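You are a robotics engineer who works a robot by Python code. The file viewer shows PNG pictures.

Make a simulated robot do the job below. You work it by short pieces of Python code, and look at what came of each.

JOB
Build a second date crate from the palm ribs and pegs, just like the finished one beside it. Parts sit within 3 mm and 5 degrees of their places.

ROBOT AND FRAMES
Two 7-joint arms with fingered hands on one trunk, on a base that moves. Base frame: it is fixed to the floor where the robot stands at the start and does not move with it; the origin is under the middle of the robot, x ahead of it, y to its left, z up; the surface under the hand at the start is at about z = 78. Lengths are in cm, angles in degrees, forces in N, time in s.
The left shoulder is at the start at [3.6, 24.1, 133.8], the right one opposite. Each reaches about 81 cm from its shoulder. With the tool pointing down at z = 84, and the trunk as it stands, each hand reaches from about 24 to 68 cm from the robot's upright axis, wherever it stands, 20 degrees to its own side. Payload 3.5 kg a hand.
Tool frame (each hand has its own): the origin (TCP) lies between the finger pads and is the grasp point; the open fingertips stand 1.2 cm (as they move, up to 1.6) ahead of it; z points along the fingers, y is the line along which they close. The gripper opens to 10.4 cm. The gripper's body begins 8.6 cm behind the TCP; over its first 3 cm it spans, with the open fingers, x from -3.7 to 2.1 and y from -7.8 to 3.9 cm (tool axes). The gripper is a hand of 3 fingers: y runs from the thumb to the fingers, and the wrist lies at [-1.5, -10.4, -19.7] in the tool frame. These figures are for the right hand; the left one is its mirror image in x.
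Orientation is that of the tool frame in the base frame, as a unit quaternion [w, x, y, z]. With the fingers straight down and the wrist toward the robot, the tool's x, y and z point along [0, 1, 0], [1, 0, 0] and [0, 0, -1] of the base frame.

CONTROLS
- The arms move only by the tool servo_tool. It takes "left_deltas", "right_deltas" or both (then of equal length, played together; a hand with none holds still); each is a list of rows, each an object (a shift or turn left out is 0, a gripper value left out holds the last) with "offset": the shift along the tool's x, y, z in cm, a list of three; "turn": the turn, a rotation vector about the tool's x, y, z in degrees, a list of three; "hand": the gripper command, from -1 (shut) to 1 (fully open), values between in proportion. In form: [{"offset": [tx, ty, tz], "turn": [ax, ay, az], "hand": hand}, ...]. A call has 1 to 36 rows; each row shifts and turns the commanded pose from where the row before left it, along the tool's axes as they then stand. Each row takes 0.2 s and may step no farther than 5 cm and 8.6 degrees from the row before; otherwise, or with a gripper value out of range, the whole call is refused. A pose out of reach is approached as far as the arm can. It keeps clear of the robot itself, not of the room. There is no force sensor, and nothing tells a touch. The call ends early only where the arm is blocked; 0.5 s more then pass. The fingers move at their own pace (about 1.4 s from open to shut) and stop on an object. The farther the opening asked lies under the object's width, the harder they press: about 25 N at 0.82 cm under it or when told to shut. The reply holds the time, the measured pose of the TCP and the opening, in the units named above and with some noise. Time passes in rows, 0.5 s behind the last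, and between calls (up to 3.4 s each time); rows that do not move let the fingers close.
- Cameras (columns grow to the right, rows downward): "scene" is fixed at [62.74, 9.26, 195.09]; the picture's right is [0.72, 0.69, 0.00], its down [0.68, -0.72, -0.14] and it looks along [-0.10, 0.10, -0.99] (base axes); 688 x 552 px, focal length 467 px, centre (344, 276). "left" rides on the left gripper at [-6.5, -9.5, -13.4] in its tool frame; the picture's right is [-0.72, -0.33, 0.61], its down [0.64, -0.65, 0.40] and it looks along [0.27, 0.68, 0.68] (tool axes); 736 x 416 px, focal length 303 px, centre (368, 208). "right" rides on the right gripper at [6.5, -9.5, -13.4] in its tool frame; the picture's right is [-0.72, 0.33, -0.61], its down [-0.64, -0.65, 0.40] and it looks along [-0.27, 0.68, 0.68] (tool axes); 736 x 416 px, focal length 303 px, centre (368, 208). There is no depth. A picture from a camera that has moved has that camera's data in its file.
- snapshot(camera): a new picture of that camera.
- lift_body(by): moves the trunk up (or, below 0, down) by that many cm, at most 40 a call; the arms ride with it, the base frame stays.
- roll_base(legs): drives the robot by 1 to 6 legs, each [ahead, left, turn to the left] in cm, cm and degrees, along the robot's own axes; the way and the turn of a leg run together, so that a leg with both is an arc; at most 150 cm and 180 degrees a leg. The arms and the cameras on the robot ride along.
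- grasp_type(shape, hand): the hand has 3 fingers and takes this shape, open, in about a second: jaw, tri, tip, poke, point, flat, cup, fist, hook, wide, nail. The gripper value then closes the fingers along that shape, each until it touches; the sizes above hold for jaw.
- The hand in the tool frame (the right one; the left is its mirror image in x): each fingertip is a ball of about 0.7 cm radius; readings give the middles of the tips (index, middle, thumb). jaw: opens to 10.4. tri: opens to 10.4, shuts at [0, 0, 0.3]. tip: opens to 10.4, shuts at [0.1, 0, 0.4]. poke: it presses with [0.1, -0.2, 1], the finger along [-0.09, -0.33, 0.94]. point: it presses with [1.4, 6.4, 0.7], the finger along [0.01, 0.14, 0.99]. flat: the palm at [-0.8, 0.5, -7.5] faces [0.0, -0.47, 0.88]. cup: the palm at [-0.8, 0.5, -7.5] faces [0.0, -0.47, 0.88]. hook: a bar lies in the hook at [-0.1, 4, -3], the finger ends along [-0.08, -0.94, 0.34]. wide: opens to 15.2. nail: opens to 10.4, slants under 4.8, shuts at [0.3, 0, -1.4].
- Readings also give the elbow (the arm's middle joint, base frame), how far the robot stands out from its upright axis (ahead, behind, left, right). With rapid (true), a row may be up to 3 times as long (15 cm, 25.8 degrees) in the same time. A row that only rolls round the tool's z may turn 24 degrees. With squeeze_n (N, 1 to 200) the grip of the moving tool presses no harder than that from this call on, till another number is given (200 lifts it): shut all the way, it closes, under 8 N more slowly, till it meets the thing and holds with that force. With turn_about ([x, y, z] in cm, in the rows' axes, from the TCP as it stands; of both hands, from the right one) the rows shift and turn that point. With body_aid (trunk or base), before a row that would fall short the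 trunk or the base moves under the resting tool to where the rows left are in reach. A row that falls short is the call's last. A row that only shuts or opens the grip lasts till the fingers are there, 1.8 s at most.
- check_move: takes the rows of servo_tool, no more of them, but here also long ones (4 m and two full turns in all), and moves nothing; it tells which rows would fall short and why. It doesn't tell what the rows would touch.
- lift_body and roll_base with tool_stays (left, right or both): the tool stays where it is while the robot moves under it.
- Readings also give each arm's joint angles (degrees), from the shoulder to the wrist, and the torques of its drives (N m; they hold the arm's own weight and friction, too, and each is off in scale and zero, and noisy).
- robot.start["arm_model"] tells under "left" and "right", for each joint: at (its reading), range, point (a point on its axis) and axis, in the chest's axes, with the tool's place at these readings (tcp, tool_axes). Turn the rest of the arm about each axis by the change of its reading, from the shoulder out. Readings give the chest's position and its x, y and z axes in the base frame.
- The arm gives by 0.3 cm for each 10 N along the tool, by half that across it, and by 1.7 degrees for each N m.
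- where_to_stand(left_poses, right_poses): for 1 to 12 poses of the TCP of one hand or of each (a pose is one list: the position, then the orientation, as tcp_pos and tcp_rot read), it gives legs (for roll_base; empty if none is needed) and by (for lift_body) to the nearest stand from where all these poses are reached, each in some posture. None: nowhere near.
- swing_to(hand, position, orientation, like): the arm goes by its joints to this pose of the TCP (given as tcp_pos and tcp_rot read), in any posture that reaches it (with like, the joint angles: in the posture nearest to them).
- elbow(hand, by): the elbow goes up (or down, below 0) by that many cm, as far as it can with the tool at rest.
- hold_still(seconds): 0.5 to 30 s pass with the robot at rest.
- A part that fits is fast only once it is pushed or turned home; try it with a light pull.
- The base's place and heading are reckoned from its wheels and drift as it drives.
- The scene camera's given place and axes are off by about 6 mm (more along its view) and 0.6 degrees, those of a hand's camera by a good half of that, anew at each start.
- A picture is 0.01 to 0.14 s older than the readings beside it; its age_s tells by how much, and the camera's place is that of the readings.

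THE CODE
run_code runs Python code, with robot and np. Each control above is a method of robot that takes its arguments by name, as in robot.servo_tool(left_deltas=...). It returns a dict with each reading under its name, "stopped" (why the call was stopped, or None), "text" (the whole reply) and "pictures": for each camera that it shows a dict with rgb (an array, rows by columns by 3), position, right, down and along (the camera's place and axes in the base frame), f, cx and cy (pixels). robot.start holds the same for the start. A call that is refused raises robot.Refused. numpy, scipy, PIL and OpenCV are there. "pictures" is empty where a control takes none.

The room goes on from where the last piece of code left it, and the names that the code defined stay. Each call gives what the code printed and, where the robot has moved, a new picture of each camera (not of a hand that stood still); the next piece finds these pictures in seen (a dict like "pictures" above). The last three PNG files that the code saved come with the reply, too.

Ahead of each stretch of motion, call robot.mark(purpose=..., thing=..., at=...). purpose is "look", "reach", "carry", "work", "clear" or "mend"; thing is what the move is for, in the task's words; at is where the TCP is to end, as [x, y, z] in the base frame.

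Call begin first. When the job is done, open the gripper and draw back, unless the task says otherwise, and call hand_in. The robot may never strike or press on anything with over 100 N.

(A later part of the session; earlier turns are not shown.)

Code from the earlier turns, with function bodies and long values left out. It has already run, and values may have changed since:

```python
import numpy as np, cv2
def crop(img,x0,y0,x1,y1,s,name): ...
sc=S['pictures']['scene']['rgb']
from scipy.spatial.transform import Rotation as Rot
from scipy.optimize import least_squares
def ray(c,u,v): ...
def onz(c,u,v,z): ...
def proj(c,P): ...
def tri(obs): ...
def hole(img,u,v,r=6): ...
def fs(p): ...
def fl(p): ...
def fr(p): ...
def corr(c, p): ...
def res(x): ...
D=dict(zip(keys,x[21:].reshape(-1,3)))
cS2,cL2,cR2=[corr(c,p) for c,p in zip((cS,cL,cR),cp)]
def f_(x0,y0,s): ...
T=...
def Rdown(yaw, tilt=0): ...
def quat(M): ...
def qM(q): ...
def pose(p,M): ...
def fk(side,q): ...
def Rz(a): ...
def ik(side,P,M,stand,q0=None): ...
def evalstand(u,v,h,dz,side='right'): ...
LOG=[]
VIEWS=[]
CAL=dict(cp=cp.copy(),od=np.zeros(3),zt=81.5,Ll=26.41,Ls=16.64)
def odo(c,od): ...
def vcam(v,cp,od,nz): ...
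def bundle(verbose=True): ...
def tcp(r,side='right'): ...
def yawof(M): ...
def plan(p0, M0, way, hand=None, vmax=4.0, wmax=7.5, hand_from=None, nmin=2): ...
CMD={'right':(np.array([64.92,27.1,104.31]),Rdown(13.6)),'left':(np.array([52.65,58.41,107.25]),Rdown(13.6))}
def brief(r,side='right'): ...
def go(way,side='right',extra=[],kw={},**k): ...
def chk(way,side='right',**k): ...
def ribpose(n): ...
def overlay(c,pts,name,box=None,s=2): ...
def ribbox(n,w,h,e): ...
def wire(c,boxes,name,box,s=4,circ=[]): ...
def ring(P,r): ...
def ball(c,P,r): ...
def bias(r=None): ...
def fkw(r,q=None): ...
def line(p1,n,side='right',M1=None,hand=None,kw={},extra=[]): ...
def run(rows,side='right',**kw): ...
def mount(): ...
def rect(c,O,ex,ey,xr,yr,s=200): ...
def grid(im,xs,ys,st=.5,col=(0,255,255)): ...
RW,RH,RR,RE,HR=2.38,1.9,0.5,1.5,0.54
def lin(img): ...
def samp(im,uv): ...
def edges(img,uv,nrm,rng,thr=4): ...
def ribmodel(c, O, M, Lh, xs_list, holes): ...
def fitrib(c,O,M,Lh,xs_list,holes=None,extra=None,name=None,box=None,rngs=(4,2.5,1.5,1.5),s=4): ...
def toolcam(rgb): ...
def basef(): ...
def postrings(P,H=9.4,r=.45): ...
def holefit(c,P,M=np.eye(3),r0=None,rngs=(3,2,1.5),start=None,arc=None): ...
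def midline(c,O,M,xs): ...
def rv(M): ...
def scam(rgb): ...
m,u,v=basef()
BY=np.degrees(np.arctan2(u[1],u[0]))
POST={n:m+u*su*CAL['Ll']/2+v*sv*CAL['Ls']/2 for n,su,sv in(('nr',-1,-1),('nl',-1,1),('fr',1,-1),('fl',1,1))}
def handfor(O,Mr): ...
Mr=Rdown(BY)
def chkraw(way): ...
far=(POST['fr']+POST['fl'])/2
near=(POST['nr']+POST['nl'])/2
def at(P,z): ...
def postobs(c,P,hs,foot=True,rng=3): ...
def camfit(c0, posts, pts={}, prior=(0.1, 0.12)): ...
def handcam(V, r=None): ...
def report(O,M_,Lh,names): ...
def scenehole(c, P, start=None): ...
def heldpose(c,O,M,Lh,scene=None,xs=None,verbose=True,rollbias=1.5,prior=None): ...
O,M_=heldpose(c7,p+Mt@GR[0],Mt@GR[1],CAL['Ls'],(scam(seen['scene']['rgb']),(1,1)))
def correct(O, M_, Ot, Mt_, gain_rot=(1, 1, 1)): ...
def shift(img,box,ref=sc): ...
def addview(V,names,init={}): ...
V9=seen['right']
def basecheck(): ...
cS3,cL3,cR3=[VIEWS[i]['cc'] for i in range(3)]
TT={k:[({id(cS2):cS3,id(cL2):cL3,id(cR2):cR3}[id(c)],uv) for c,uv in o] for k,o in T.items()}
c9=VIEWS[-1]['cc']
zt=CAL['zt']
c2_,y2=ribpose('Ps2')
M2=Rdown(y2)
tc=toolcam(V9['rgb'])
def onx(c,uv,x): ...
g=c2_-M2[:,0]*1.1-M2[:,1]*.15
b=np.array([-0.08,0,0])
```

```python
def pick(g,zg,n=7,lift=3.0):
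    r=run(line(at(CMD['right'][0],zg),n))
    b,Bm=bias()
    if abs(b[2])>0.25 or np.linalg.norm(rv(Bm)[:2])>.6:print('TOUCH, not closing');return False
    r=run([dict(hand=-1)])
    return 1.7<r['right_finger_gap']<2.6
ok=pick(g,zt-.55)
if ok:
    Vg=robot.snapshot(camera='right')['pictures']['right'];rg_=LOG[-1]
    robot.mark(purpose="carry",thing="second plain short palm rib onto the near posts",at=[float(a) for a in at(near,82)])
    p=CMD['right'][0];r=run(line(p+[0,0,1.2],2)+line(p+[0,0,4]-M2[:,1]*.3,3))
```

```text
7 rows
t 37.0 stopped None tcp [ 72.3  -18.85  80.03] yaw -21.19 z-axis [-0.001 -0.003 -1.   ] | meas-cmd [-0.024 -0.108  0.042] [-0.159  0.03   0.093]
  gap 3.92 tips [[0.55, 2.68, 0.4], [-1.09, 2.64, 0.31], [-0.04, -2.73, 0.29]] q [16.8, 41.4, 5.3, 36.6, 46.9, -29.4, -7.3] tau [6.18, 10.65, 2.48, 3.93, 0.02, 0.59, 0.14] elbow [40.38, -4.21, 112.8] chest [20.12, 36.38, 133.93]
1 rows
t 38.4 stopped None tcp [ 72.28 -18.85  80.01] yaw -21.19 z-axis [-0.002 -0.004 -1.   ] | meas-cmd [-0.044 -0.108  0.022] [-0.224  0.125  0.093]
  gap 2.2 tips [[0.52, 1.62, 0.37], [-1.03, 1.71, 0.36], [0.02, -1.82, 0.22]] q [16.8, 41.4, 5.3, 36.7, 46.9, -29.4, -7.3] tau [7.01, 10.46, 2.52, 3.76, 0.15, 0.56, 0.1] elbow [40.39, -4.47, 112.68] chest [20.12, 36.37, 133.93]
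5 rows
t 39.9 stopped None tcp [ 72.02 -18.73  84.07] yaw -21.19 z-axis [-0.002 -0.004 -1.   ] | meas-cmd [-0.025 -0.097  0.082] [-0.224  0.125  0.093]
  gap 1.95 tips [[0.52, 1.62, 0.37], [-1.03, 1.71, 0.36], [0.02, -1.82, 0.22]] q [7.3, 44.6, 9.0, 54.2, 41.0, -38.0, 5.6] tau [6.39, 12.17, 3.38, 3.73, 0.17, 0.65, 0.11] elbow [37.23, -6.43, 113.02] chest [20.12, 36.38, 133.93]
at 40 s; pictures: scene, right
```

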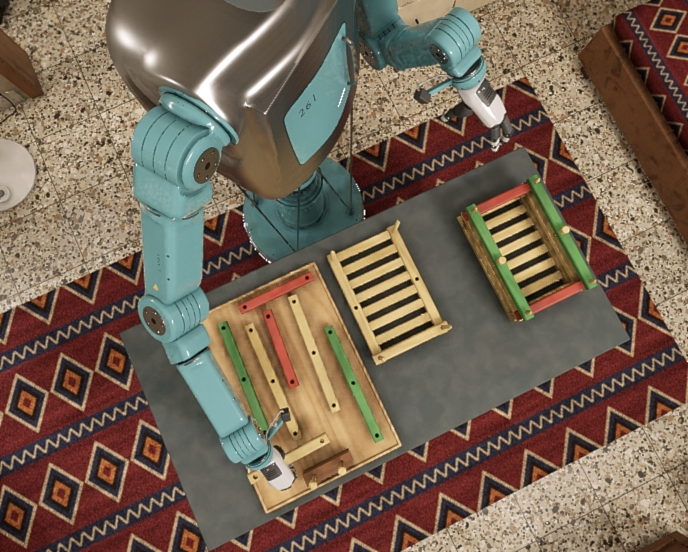

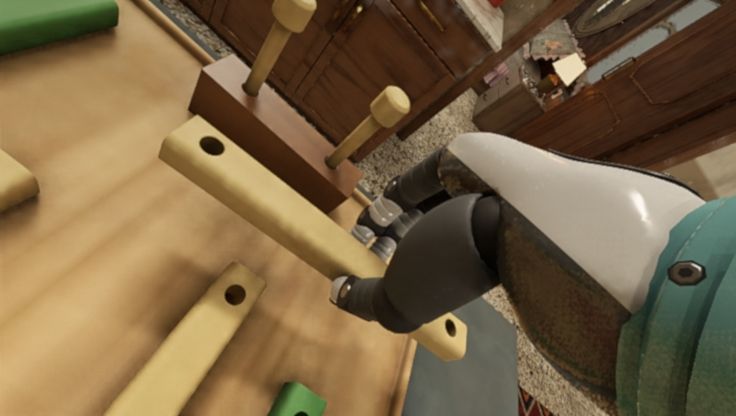

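```python
def grip(V,r,Lh,O0,flags=(1,1),scn=None,xs=None,M0=np.eye(3)):
    p,Mt=tcp(r);c=handcam(V,r)
    O,M_=heldpose(c,p+Mt@O0,Mt@M0,Lh,(scam(scn),flags) if scn is not None else None,xs=xs)
    print('  grip',Mt.T@(O-p),rv(Mt.T@M_));return Mt.T@(O-p),Mt.T@M_
Ls,Ll=CAL['Ls'],CAL['Ll']
grip(Vg,rg_,Ls,np.array([1.1,0,-.5]))
GR=grip(seen['right'],LOG[-1],Ls,np.array([1.1,0,-.5]),(1,0),seen['scene']['rgb'])
def rebase():
    global m,u,v,BY,POST,far,near,Mr
    m,u,v=basef();BY=np.degrees(np.arctan2(u[1],u[0]));Mr=Rdown(BY)
    POST={n:m+u*su*CAL['Ll']/2+v*sv*CAL['Ls']/2 for n,su,sv in(('nr',-1,-1),('nl',-1,1),('fr',1,-1),('fl',1,1))}
    far=(POST['fr']+POST['fl'])/2;near=(POST['nr']+POST['nl'])/2;print(m,BY)
rebase()
ph,Mh=handfor(at(near,m[2]+13.1),Mr);p=CMD['right'][0]
way=[(p+[0,0,7]-u*2.5,Rdown(-21)),(np.array([62,2,95.]),Rdown(-21)),(ph+[1.5,-6,1.8],Mh),(ph,Mh)]
chk(way+[(ph-[0,0,11],Mh)],vmax=3.4)
```

```text
res [ 0. -0.  0. -0.  0.] nmid 13 hand px [array([213.281, 143.407]), array([449.098, 328.453])] scene px [None, None]
  grip [ 1.32  -0.086 -0.493] [-0.028 -0.697 -1.091]
  res [ 0.1   0.01  0.29 -0.47  0.   -0.    0.  ] nmid 14 hand px [array([211.84 , 145.386]), array([450.271, 327.502])] scene px [array([321.536, 440.497]), None]
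  grip [ 1.244 -0.165 -0.626] [ 0.712  0.062 -2.445]
[62.693 26.524 79.941] -20.991305490385386
23 every row is in reach
right fingertips at the last pose, as now bent (base frame): [[51.3, 30.0, 81.0], [50.8, 28.4, 81.1], [48.1, 30.8, 81.2]]
at 40 s; pictures: scene
```

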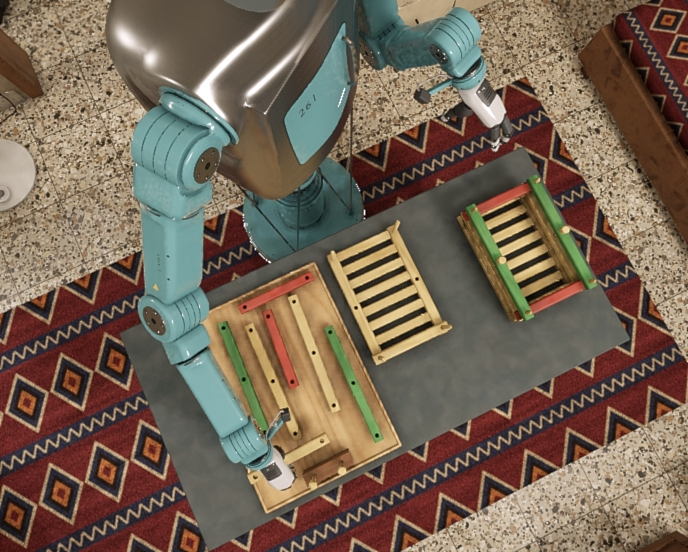

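```python
r=go(way,vmax=3.4,extra=[{}])
```

```text
21 rows
t 44.7 stopped None tcp [49.78 30.32 92.57] yaw -23.41 z-axis [ 0.008 -0.009 -1.   ] | meas-cmd [0.043 0.164 0.152] [-0.185  0.163  0.021]
  gap 1.94 tips [[0.52, 1.62, 0.37], [-1.06, 1.64, 0.27], [0.12, -1.62, 0.18]] q [-7.9, 7.3, -43.4, 126.0, -40.3, -102.7, 67.7] tau [2.34, -1.74, 0.23, 5.29, -0.47, 0.33, 0.04] elbow [24.86, 10.65, 104.0] chest [20.13, 36.37, 133.94]
at 45 s; pictures: scene, right
```

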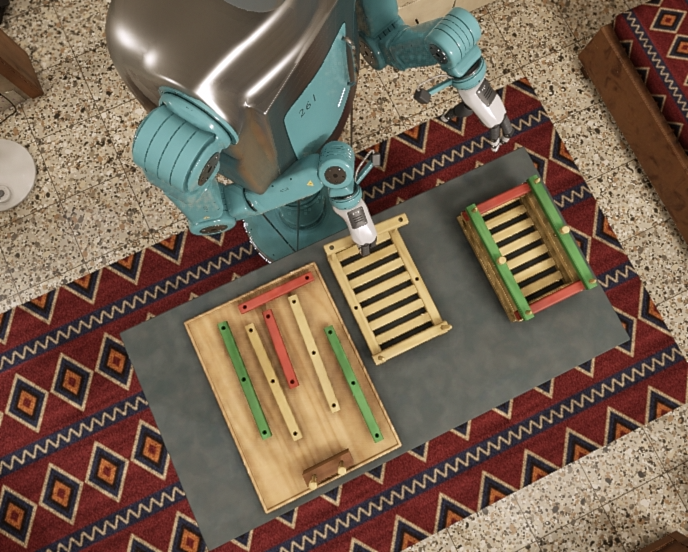

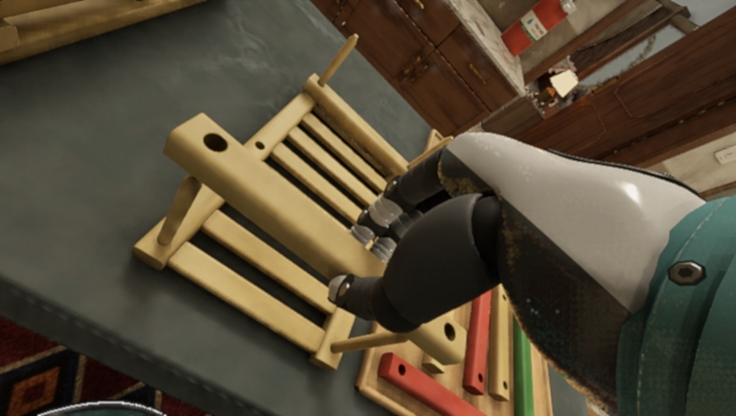

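```python
def refpts(V,c0,names):
    out={}
    for k in names:
        uv=proj(c0,D[k]);rad=303*.55/((D[k]-c0['position'])@c0['along']);st=hole(V['rgb'],*uv,r=int(max(4,rad*1.7+1)))
        out[k]=holefit(c0,D[k],start=st,rngs=(1.5,1.5))[0] if rad>4.5 else st
    print({k:np.round(out[k]-proj(c0,D[k]),1) for k in out});return out
def hover(Lh,names,Mr_,posts,refs,flags=(1,1),box=(120,100,490,400),xs=None,G=None):
    global O,M_,cH,GR
    V=seen['right'];p,Mt=tcp(LOG[-1]);c0=handcam(V);G=G or GR
    pts=refpts(V,c0,refs)
    cH,ob=camfit(c0,posts,pts)
    O,M_=heldpose(cH,p+Mt@G[0],Mt@G[1],Lh,(scam(seen['scene']['rgb']),flags),xs=xs);print('  grip',Mt.T@(O-p),rv(Mt.T@M_),' rib vs level',rv(Mr_.T@M_))
    GR=(Mt.T@(O-p),Mt.T@M_)
    report(O,M_,Lh,names)
    rs=sum([postrings(POST[n],9.95) for n in names],[])
    wire(cH,[],'a.png',box,4 if box[2]-box[0]<400 else 3,rs+[ring(O+M_[:,0]*hx,HR) for hx in(Lh/2,-Lh/2)])
    cs=scam(seen['scene']['rgb']);q=np.array([proj(cs,at(POST[n],O[2])) for n in names]);x0,y0=(q.min(0)-18).astype(int);x1,y1=(q.max(0)+18).astype(int)
    wire(cs,[],'b.png',(x0,y0,x1,y1),8,[ring(at(POST[n],O[2]),HR) for n in names])
    return pts
basecheck()
pts=hover(Ls,('nl','nr'),Mr,[('nl',np.linspace(2,7,8),True),('nr',np.linspace(2,7,8),True),('fl',np.linspace(4,8,6),False)],['Bm2','R2b','R1a','Pl1a'])
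```

```text
base px shift [array([-0.13, -0.02]), array([0.01, 0.19])]
{'Bm2': array([ 0.2, -1.4]), 'R2b': array([-0.4, -1.9]), 'R1a': array([-0.2, -1.8]), 'Pl1a': array([-0.1, -1.7])}
  cam nz [ 0.095  0.143  0.011 -0.022 -0.146 -0.112] post r [np.float64(0.477), np.float64(0.512), np.float64(0.49)] n [8, 8, 6]
   lat [-0.2 -0.3 -0.1 -0.7 -0.3 -0.5 -0.4 -0.7] foot [-0.5 -0.6 -0.5 -0.3 -0.3 -0.2 -0.1]
   lat [ 0.2 -0.1  0.2  0.3 -0.1 -0.2  0.8  0.8] foot [-0.7 -0.7 -0.6 -0.4 -0.4 -0.3 -0.2]
   lat [1.  0.9 1.  0.9 0.6 1. ] foot 
  res [-0.02 -0.02 -0.16  0.07 -0.01 -0.04 -0.13 -0.08 -0.  ] nmid 14 hand px [array([215.301, 142.109]), array([449.431, 331.534])] scene px [array([400.112, 219.177]), array([331.207, 247.099])]
  grip [ 1.115 -0.151 -0.555] [ 1.308 -1.377  0.337]  rib vs level [ 0.705 -1.642  2.771]
  nl: bottom off u,v = 0.377 -0.026  top 0.402 0.028  bottom z 90.97
  nr: bottom off u,v = -0.443 0.001  top -0.419 0.055  bottom z 91.47
at 45 s; pictures: a.png, b.png
```

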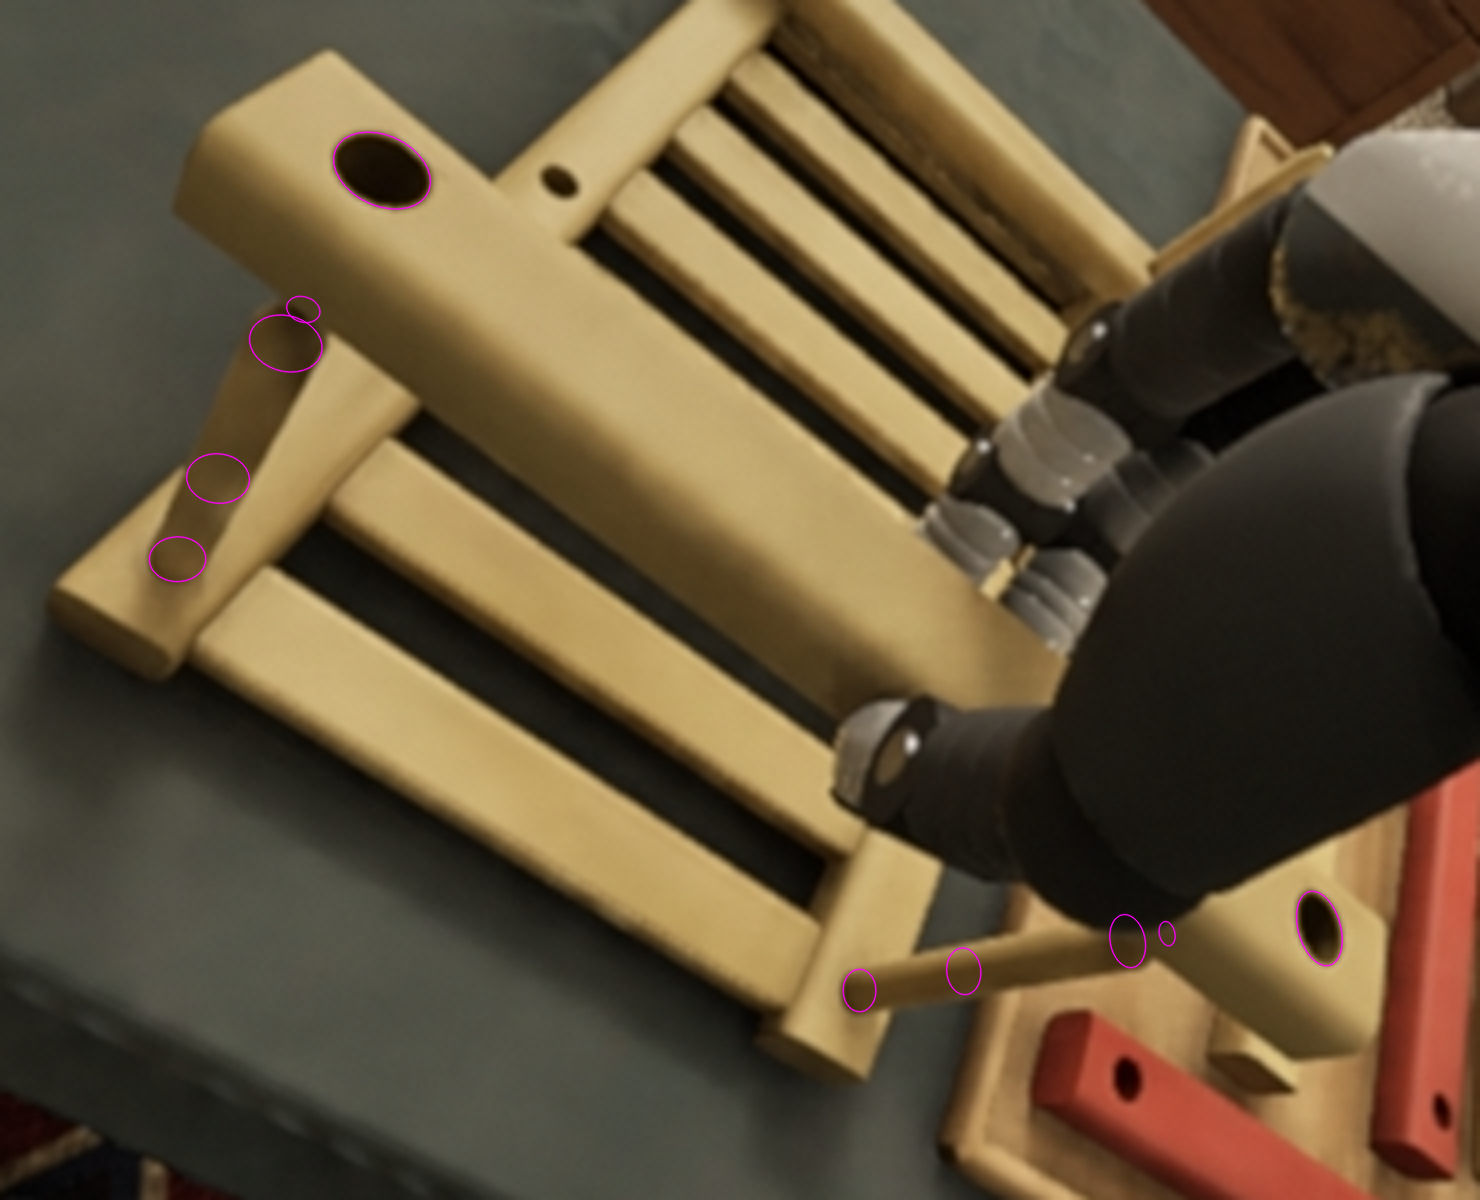

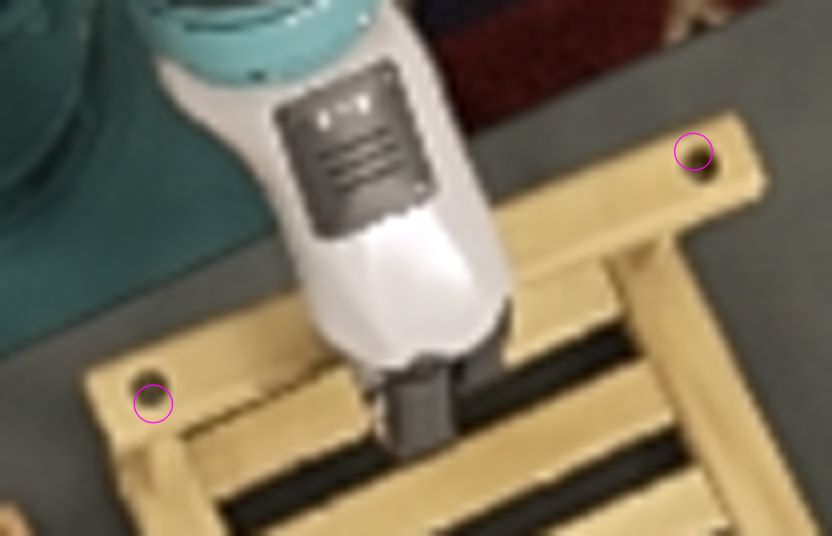

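```python
VIEWS.append(dict(n='right',c=seen['right'],g=1,obs=pts))
ZR=m[2];TIP=ZR+9.95
p1,M1=correct(O,M_,at(near,TIP+.5+RH),Mr,(.6,1,1));print(p1-CMD['right'][0])
r=run(line(p1,3,M1=M1))
```

```text
[ 0.066 -0.039 -0.862]
3 rows
t 45.6 stopped None tcp [49.82 30.03 91.66] yaw -20.79 z-axis [ 0.027  0.017 -0.999] | meas-cmd [ 0.017 -0.087  0.104] [-0.172  0.033 -0.095]
  gap 1.91 tips [[0.52, 1.62, 0.37], [-1.06, 1.64, 0.27], [0.12, -1.62, 0.18]] q [-8.9, 10.6, -43.8, 126.2, -38.1, -98.6, 69.7] tau [2.68, -1.46, -0.2, 5.5, -0.47, 0.23, 0.14] elbow [24.44, 9.34, 104.06] chest [20.13, 36.37, 133.86]
at 46 s; pictures: scene, right
```

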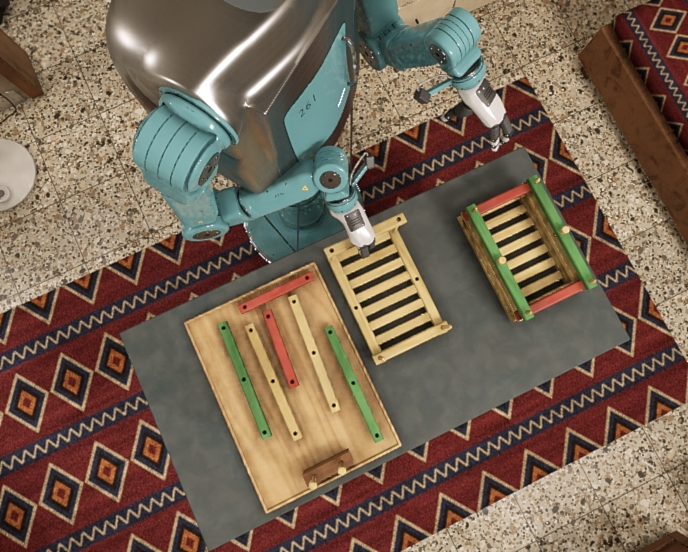

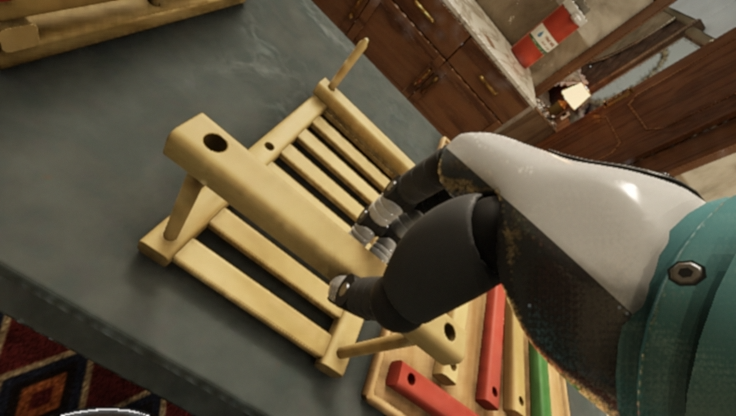

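```python
pts=hover(Ls,('nl','nr'),Mr,[('nl',np.linspace(2,7,8),True),('nr',np.linspace(2,7,8),True)],['Bm2','R2b','R1a','Pl1a'])
```

```text
{'Bm2': array([ 0.9, -1.4]), 'R2b': array([ 0.5, -2.2]), 'R1a': array([ 0.2, -2. ]), 'Pl1a': array([ 0.4, -2.1])}
  cam nz [-0.008  0.058  0.028 -0.214 -0.053  0.038] post r [np.float64(0.485), np.float64(0.487)] n [8, 8]
   lat [-0.   0.1 -0.5  0.1  0.  -0.2 -0.3 -0.4] foot [0.3 0.5 0.6 0.6 0.8 0.7 0.7]
   lat [ 0.2  0.2  0.2  0.3 -0.7 -0.1  1.2  1.1] foot [-0.7 -0.6 -0.6 -0.6 -0.5 -0.2  0. ]
  res [-0.03 -0.02 -0.03  0.08  0.01  0.03 -0.    0.12  0.  ] nmid 14 hand px [array([215.168, 142.299]), array([449.437, 331.399])] scene px [array([398.252, 218.966]), array([331.14 , 249.986])]
  grip [ 1.198 -0.198 -0.495] [ 2.833 -1.309  0.444]  rib vs level [1.703 0.135 0.206]
  nl: bottom off u,v = 0.005 -0.150  top 0.061 -0.154  bottom z 90.30
  nr: bottom off u,v = -0.057 -0.150  top -0.001 -0.154  bottom z 90.26
at 46 s; pictures: a.png, b.png
```

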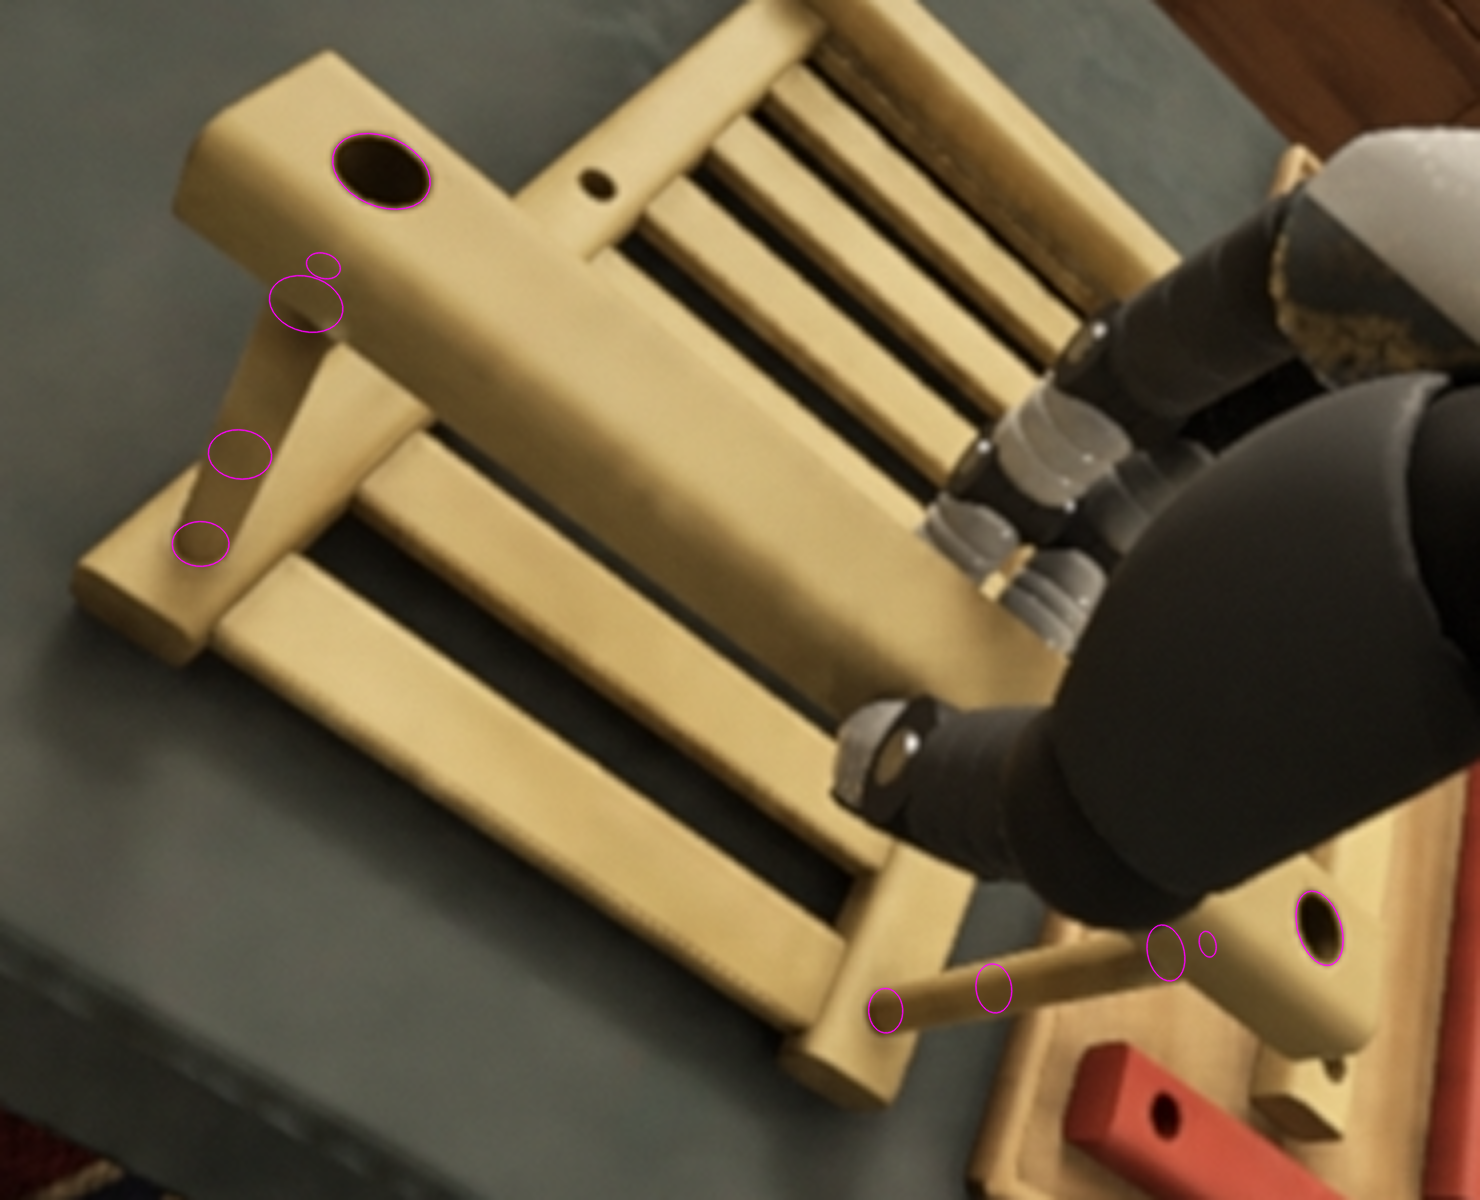

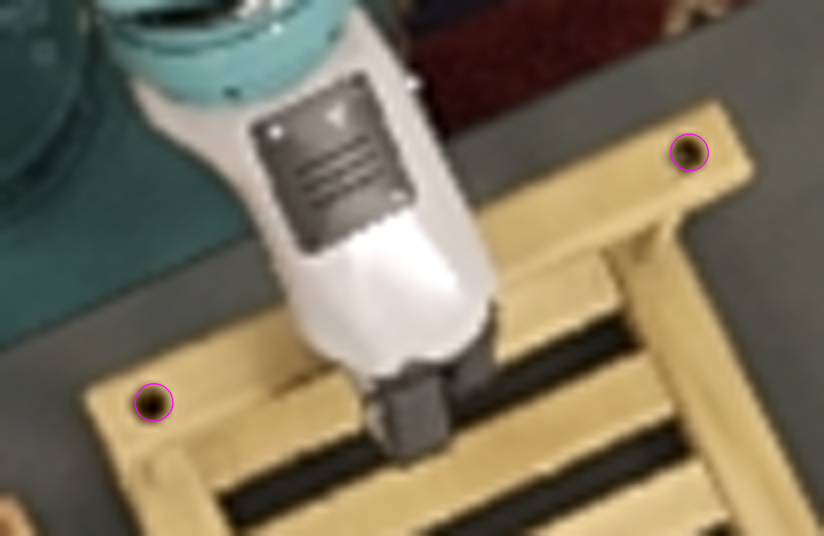

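```python
print([proj(scam(sc),at(POST[n],O[2])) for n in('nl','nr')])
p1=CMD['right'][0]+v*.1-[0,0,.15]
r=run(line(p1,1)+line(p1-[0,0,2.6],8))
```

```text
[array([398.69 , 218.549]), array([331.748, 249.804])]
9 rows
t 47.9 stopped None tcp [49.82 30.2  88.76] yaw -20.88 z-axis [ 0.026  0.015 -1.   ] | meas-cmd [-0.019 -0.011 -0.046] [-0.236  0.127 -0.189]
  gap 1.84 tips [[0.52, 1.62, 0.37], [-1.06, 1.64, 0.27], [0.09, -1.73, 0.3]] q [-10.0, 11.1, -43.4, 121.3, -37.9, -93.6, 73.1] tau [1.77, -1.42, 0.14, 4.87, -0.64, 0.16, 0.12] elbow [24.04, 8.73, 104.31] chest [20.13, 36.39, 133.87]
at 48 s; pictures: scene, right
```

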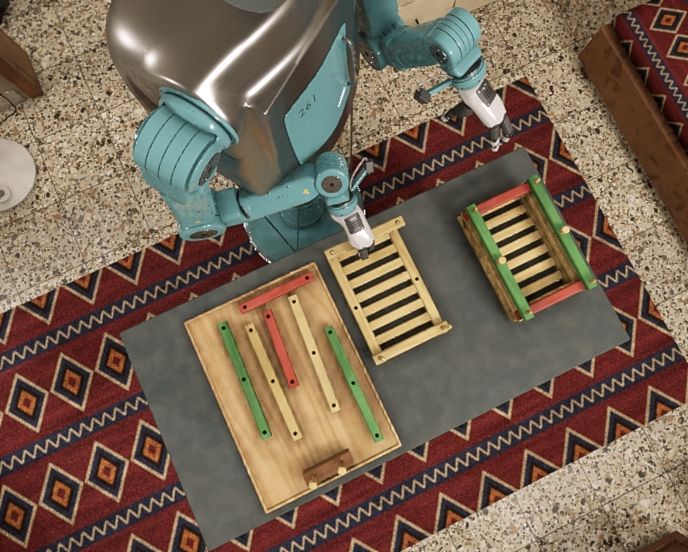

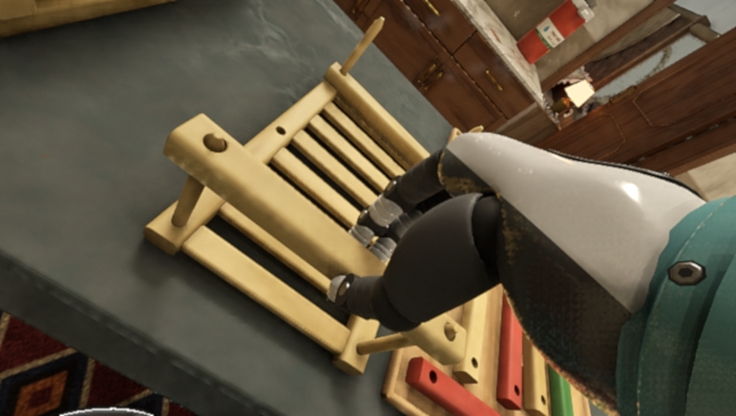

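```python
def slide(ztop,step=.55):
    p,Mt=tcp(LOG[-1]);top=(CMD['right'][0]+Mt@GR[0])[2];d=top-ztop;n=int(np.ceil((d-.9)/step))
    p0=CMD['right'][0];return run(line(p0-[0,0,d-.9],n)+line(p0-[0,0,d],3))
r=slide(ZR+RH-.08)
```

```text
16 rows
t 51.4 stopped None tcp [49.74 30.32 81.37] yaw -20.88 z-axis [ 0.026  0.015 -1.   ] | meas-cmd [-0.099  0.109  0.128] [-0.236  0.127 -0.189]
  gap 1.79 tips [[0.52, 1.62, 0.37], [-1.06, 1.64, 0.27], [-0.04, -1.72, 0.33]] q [-8.7, 12.3, -44.9, 106.0, -37.2, -82.6, 83.9] tau [2.15, -1.96, 0.0, 4.81, -0.23, 0.33, 0.06] elbow [24.87, 8.3, 104.12] chest [20.13, 36.36, 133.87]
at 51 s; pictures: scene, right
```

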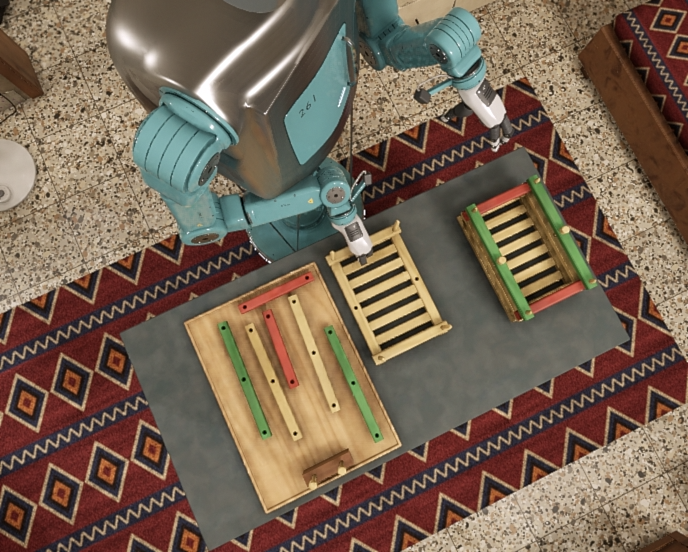

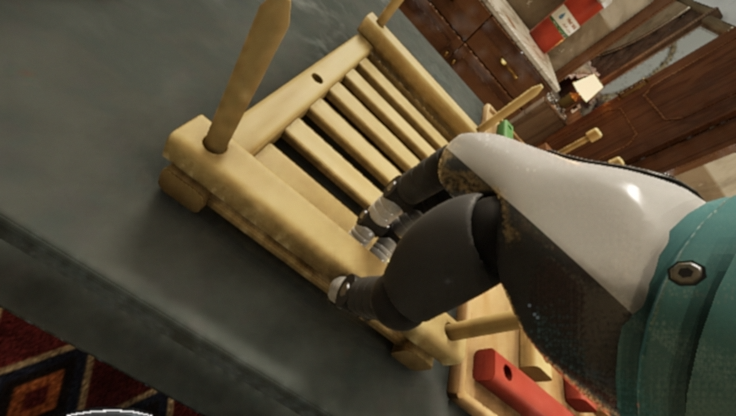

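```python
basecheck();bundle(False);rebase();zt=CAL['zt'];Ls,Ll=CAL['Ls'],CAL['Ll'];ZR=m[2];TIP=ZR+9.95;print(zt,Ls,Ll)
def now(n):
    # present place of a rib on the tray, from the scene picture
    im=seen['scene']['rgb'];cs=VIEWS[0]['cc'];out={}
    for e in'ab':
        uv=hole(im,*VIEWS[0]['obs'][n+e],4);out[e]=D[n+e]+onz(cs,*uv,CAL['zt'])-onz(cs,*VIEWS[0]['obs'][n+e],CAL['zt'])
    return out
def neigh(n,others):
    c,y=ribpose(n);M=Rdown(y)
    for o in others:
        q=now(o);a,b=(q['a']-c)@M,(q['b']-c)@M;print(o,'moved',q['a']-D[o+'a'],q['b']-D[o+'b'],'ends',a[:2],b[:2],'y at x=0',round(a[1]+(b[1]-a[1])*(0-a[0])/(b[0]-a[0]),2))
neigh('Pl2',['G2','R1','Pl2']);neigh('Pl1',['R1','G1','Pl1'])
def release(thing,up=2.5):
    p=CMD['right'][0];robot.mark(purpose="clear",thing=thing,at=[float(a) for a in p+[0,0,up]])
    return run([dict(hand=-0.24)]+line(p+[0,0,up],3))
c,y=ribpose('Pl2');p=CMD['right'][0]
way=[(p+[1.5,-1,10.5],Rdown(-18)),(np.array([57,17,93.5]),Rdown(22)),(at(c,89)+[0,1.5,0],Rdown(y-6)),(at(c,85),Rdown(y))]
CMD0=CMD['right'];CMD['right']=CMD0;chk([(p+[0,0,2.5],CMD0[1])]+way+[(at(c,80),Rdown(y))],vmax=3.4)
```

```text
base px shift [array([-0.22,  0.09]), array([-0.15,  0.14])]
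[62.726 26.498 79.976] -21.040821000063133
80.552434337128 17.024292990339475 27.020908551626942
G2 moved [ 0.015  0.    -0.   ] [ 0.011 -0.008  0.   ] ends [3.127 5.61 ] [-23.86    7.031] y at x=0 5.77
R1 moved [ 0.021 -0.005  0.   ] [ 0.005 -0.002  0.   ] ends [12.412 -7.244] [-4.597 -7.324] y at x=0 -7.3
Pl2 moved [ 0.016 -0.002  0.   ] [ 0.01  -0.005  0.   ] ends [13.492  0.006] [-13.519  -0.   ] y at x=0 0.0
R1 moved [ 0.021 -0.005  0.   ] [ 0.005 -0.002  0.   ] ends [14.856  5.221] [-2.126  4.249] y at x=0 4.37
G1 moved [ 0.002 -0.028  0.   ] [ 0.011 -0.014  0.   ] ends [16.836 -5.916] [-10.181  -6.545] y at x=0 -6.31
Pl1 moved [ 0.019 -0.009  0.   ] [ 0.003 -0.007  0.   ] ends [13.49  -0.002] [-13.516  -0.005] y at x=0 -0.0
20 every row is in reach
right fingertips at the last pose, as now bent (base frame): [[59.7, 5.0, 79.7], [61.2, 4.3, 79.8], [58.8, 1.8, 79.8]]
at 51 s; pictures: scene
```

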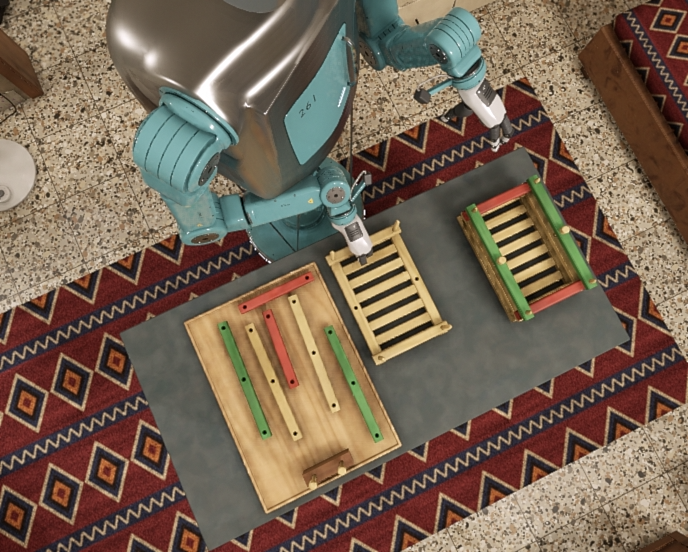

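```python
release("second plain short palm rib")
robot.mark(purpose="reach",thing="first plain long palm rib",at=[float(a) for a in at(c,zt-.55)])
way[-1]=(at(c,84),Rdown(y))
r=go(way,vmax=3.4)
```

```text
4 rows
t 53.6 stopped None tcp [49.75 30.01 83.72] yaw -20.88 z-axis [ 0.026  0.015 -1.   ] | meas-cmd [-0.089 -0.201 -0.022] [-0.236  0.127 -0.189]
  gap 3.91 tips [[0.56, 2.69, 0.43], [-1.07, 2.65, 0.33], [-0.02, -2.84, 0.3]] q [-9.2, 12.5, -44.4, 111.3, -36.9, -86.2, 80.6] tau [2.2, -2.01, -0.07, 5.58, -0.62, 0.05, 0.06] elbow [24.69, 8.16, 104.08] chest [20.12, 36.38, 133.86]
18 rows
t 57.6 stopped None tcp [59.47  3.3  84.13] yaw 65.04 z-axis [ 0.001  0.006 -1.   ] | meas-cmd [-0.161 -0.011  0.13 ] [ 0.336 -0.074 -0.097]
  gap 3.91 tips [[0.56, 2.69, 0.43], [-1.07, 2.65, 0.33], [-0.02, -2.84, 0.3]] q [-2.5, 68.5, -32.1, 86.2, 113.1, -33.7, -77.3] tau [5.0, 10.78, 4.41, 2.03, 0.28, 0.1, 0.14] elbow [35.28, -13.04, 121.01] chest [20.13, 36.39, 133.84]
at 58 s; pictures: scene, right
```

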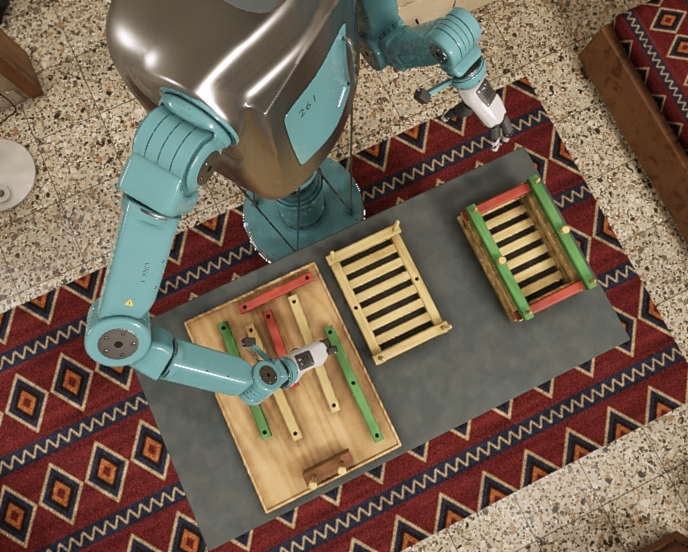

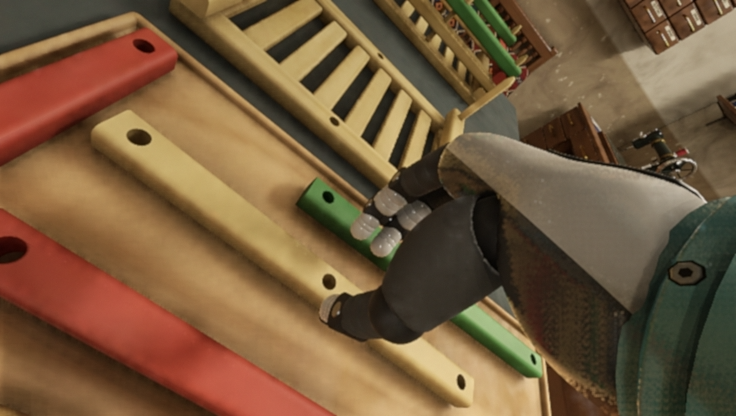

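```python
addview(seen['right'],['Pl2a','Pl2m','Pl2b','G2a','G2b','R2b']);bundle();zt=CAL['zt'];rebase()
c,y=ribpose('Pl2');b,_=bias();b=np.array([-.1,0,.05]);print(c,y)
r=run(line(at(c,82.2)-b,3,M1=Rdown(y))+[{}]+line(at(c,zt-.55)-b,6))
bb,Bm=bias()
if abs(bb[2])<0.28 and np.linalg.norm(rv(Bm)[:2])<.7:
    r=run([dict(hand=-1)]);Vg=robot.snapshot(camera='right')['pictures']['right'];rg_=r
    robot.mark(purpose="carry",thing="first plain long palm rib onto the left posts",at=[float(a) for a in at(D['Bm2'],83.2)])
    p=CMD['right'][0];r=run(line(p+[0,0,1.2],2)+line(p+[0,0,4],3))
```

```text
Pl2a [-0.5 -0. ]; Pl2m [0.2 0.3]; Pl2b [1.1 0.6]; G2a [ 0.3 -0. ]; G2b [1.  0.1]; R2b [-0.7 -0.5]; 
[[ 0.194  0.008 -1.314 -0.143  0.437 -0.028]
 [-0.189  0.621  0.241 -0.175 -0.148  0.019]
 [ 0.157  0.155 -0.13   0.119 -0.006 -0.071]] 
sd right [0.152 0.108 0.159 0.069 0.066 0.067] od [-0.078  0.617 -0.265] zt,Ll,Ls [80.588 27.004 17.012] [0.235 0.038 0.025]
scene 22 nz [-0.  0.  0.  0. -0.  0.] worst R2a 0.12
left 19 nz [-0.011  0.018  0.014 -0.038 -0.049  0.014] worst R2b 0.14
right 20 nz [ 0.034  0.004 -0.017 -0.066  0.023 -0.028] worst G1b 0.21
right 3 nz [ 0.026  0.019  0.031  0.019  0.051 -0.086] worst Bm2 0.11
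left 1 nz [ 0.006 -0.006 -0.007  0.018  0.032 -0.012] worst Bm2 0.01
right 10 nz [ 0.017  0.044 -0.019 -0.02   0.053  0.016] worst Ps1a 0.22
right 7 nz [-0.004 -0.025 -0.007  0.066  0.014  0.037] worst G1a 0.16
right 5 nz [-0.025 -0.031 -0.019  0.014 -0.05   0.013] worst R2a 0.28
right 3 nz [ 0.012 -0.013 -0.001  0.003  0.083 -0.005] worst Ps2b 0.13
right 4 nz [-0.031 -0.023 -0.024  0.057 -0.082 -0.009] worst Ps2b 0.13
right 4 nz [-0.006  0.023  0.001 -0.049 -0.085  0.011] worst R2b 0.17
right 6 nz [-0.019  0.008  0.057 -0.01  -0.012  0.038] worst Pl2b 0.2
[62.741 26.466 80.01 ] -21.04334897544093
[59.647  3.292 80.588] 65.12317119338645
10 rows
t 59.9 stopped None tcp [59.59  3.35 80.09] yaw 64.93 z-axis [ 0.     0.002 -1.   ] | meas-cmd [-0.157  0.058  0.102] [ 0.112 -0.025 -0.193]
  gap 3.91 tips [[0.56, 2.69, 0.43], [-1.08, 2.58, 0.29], [-0.02, -2.84, 0.3]] q [1.5, 61.2, -34.9, 76.6, 113.5, -35.3, -84.0] tau [5.23, 9.87, 4.03, 1.96, 0.33, -0.06, 0.06] elbow [35.55, -11.09, 117.78] chest [20.12, 36.37, 133.93]
1 rows
t 61.3 stopped None tcp [59.58  3.33 80.07] yaw 64.93 z-axis [ 0.     0.002 -1.   ] | meas-cmd [-0.167  0.038  0.082] [ 0.112 -0.025 -0.193]
  gap 2.17 tips [[0.63, 1.59, 0.35], [-1.0, 1.9, 0.3], [0.07, -1.69, 0.14]] q [1.5, 61.3, -34.9, 76.6, 113.4, -35.3, -83.9] tau [4.54, 9.9, 4.11, 1.99, 0.48, -0.04, 0.13] elbow [35.55, -11.09, 117.78] chest [20.12, 36.37, 133.93]
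5 rows
t 62.7 stopped None tcp [59.71  3.47 84.03] yaw 64.82 z-axis [-0.002  0.    -1.   ] | meas-cmd [-0.037  0.178  0.042] [ 0.025  0.112 -0.305]
  gap 1.9 tips [[0.48, 1.62, 0.34], [-1.1, 1.66, 0.35], [-0.05, -1.63, 0.23]] q [-1.0, 68.6, -33.8, 85.9, 113.4, -33.2, -77.2] tau [4.84, 10.54, 5.17, 2.11, 0.53, -0.08, 0.11] elbow [35.85, -13.16, 121.35] chest [20.11, 36.38, 133.94]
at 63 s; pictures: scene, right
```

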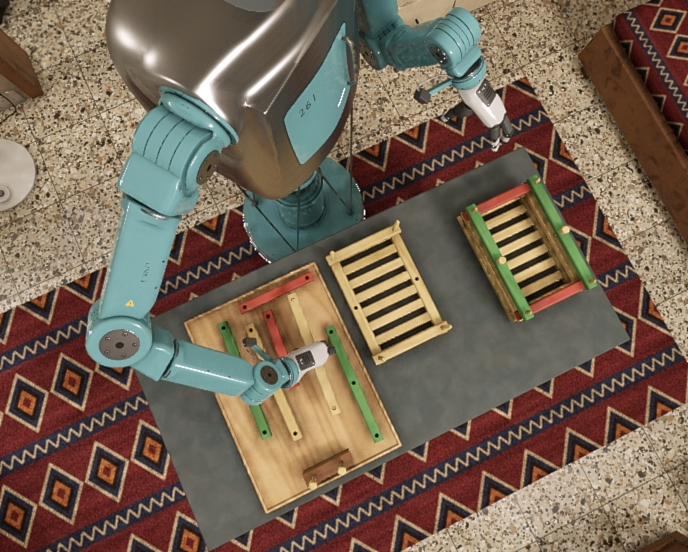

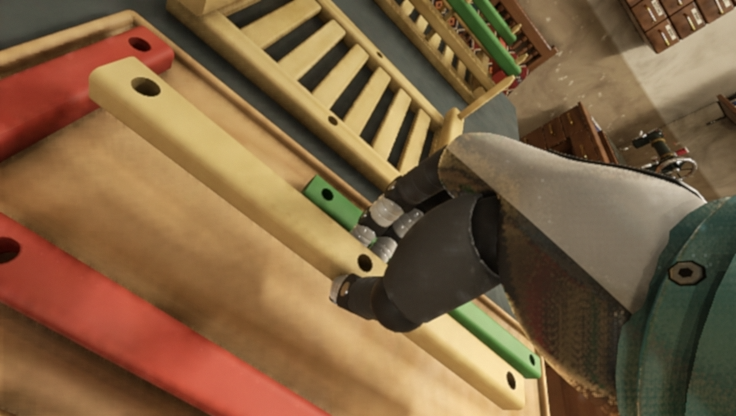

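```python
def heldpose(c,O,M,Lh,scene=None,xs=None,verbose=True,rollbias=1.5):
    HX=[Lh/2,-Lh/2]+([0.] if Lh>20 else []);hs=[]
    for hx in HX:
        uv=proj(c,O+M[:,0]*hx)
        st=hole(c['rgb'],*uv,int(303*.55/((O+M[:,0]*hx-c['position'])@c['along'])*(1.9 if hx else 1.3)+2))
        hs.append(holefit(c,O+M[:,0]*hx,M,start=st,rngs=(3,2,1.5) if hx else(2,1.5))[0])
    ss=[None]*3
    if scene is not None:
        for i,hx in enumerate(HX[:2]):
            if scene[1][i]:ss[i]=scenehole(scene[0],O+M[:,0]*hx)
    xs=np.linspace(Lh/2-5,Lh/2+.7,14) if xs is None else xs
    M=M@Rot.from_rotvec([np.radians(rollbias),0,0]).as_matrix()
    for it in range(3):
        E1,E2,n1,n2,ok=midline(c,O,M,xs)
        def f(x):
            M2=M@Rot.from_rotvec(np.radians(x[3:])).as_matrix();O2=O+M@x[:3];r=[x/[3,3,3,10,10,10]]
            for i,hx in enumerate(HX):
                r.append((proj(c,O2+M2[:,0]*hx)-hs[i])/(.2 if hx else .3))
                if ss[i] is not None:r.append((proj(scene[0],O2+M2[:,0]*hx)-ss[i])/.2)
            u,_=ribmodel(c,O2,M2,Lh,[xs,xs],[]);n=len(xs)
            dd=(((u[:n]-E1)*n1).sum(1)+((u[n:]-E2)*n2).sum(1))[ok]/2
            if ok.sum()>3:r.append([np.median(dd)/.3])
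            return np.concatenate(r)
        so=least_squares(f,np.zeros(6),loss='soft_l1',f_scale=2);x=so.x;O=O+M@x[:3];M=M@Rot.from_rotvec(np.radians(x[3:])).as_matrix()
    if verbose:print('  res',np.round(so.fun[6:]*.2,2),'nmid',ok.sum(),'hand px',np.round(hs,1).tolist(),'scene px',[None if s is None else np.round(s,1).tolist() for s in ss[:2]])
    return O,M@Rot.from_rotvec([-np.radians(rollbias),0,0]).as_matrix()
Ls,Ll=CAL['Ls'],CAL['Ll'];ZR=m[2];TIP=ZR+9.95
grip(Vg,rg_,Ll,np.array([0,0,-.5]))
GR=grip(seen['right'],LOG[-1],Ll,np.array([0,0,-.5]),(1,1),seen['scene']['rgb'])
Ml=Rdown(BY+90);left=(POST['nl']+POST['fl'])/2;right=(POST['nr']+POST['fr'])/2
ph,Mh=handfor(at(left,TIP+1.2+RH),Ml);p=CMD['right'][0]
way=[(p+[0,0,6.5]+v*2,CMD['right'][1]),(at(right,94.6)-v*3,Mh),(ph-v*5+[0,0,1.6],Mh),(ph,Mh)]
chk(way+[(ph-[0,0,9.5],Mh)],vmax=3.2)
```

```text
res [ 0.   -0.01  0.01 -0.01 -0.02  0.02 -0.  ] nmid 14 hand px [[135.9, 86.7], [507.4, 373.4], [364.0, 262.7]] scene px [None, None]
  grip [-0.037  0.019 -0.538] [ 0.293 -0.062 -1.918]
  res [-0.06 -0.01  0.39 -0.09  0.    0.07  0.29 -0.21  0.07  0.08 -0.  ] nmid 14 hand px [[145.6, 86.3], [510.7, 380.0], [364.6, 262.5]] scene px [[292.8, 299.6], [333.5, 407.5]]
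  grip [-0.072  0.038 -0.591] [ 1.892 -1.065  0.034]
18 every row is in reach
right fingertips at the last pose, as now bent (base frame): [[65.7, 36.1, 82.7], [67.3, 35.6, 82.7], [65.1, 33.0, 82.8]]
at 63 s; pictures: scene
```

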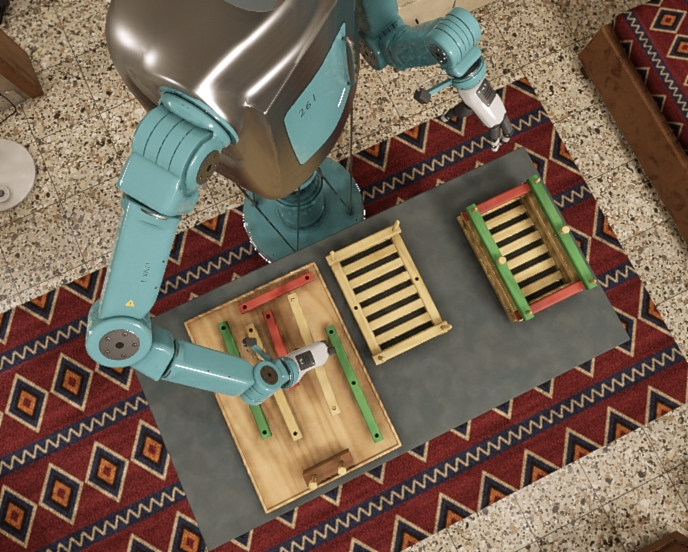

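```python
r=go(way,vmax=3.0,extra=[{}])
```

```text
16 rows
t 66.0 stopped None tcp [65.77 34.42 92.5 ] yaw 68.77 z-axis [-0.009  0.04  -0.999] | meas-cmd [0.058 0.003 0.031] [ 0.158  0.193 -0.192]
  gap 1.89 tips [[0.48, 1.62, 0.34], [-1.1, 1.66, 0.35], [-0.05, -1.63, 0.23]] q [33.2, 35.1, -47.6, 95.6, 57.3, -55.2, -17.2] tau [9.88, 2.62, 4.84, 4.3, 0.19, 0.68, 0.11] elbow [45.59, 2.09, 112.83] chest [20.12, 36.38, 133.94]
at 66 s; pictures: scene, right
```

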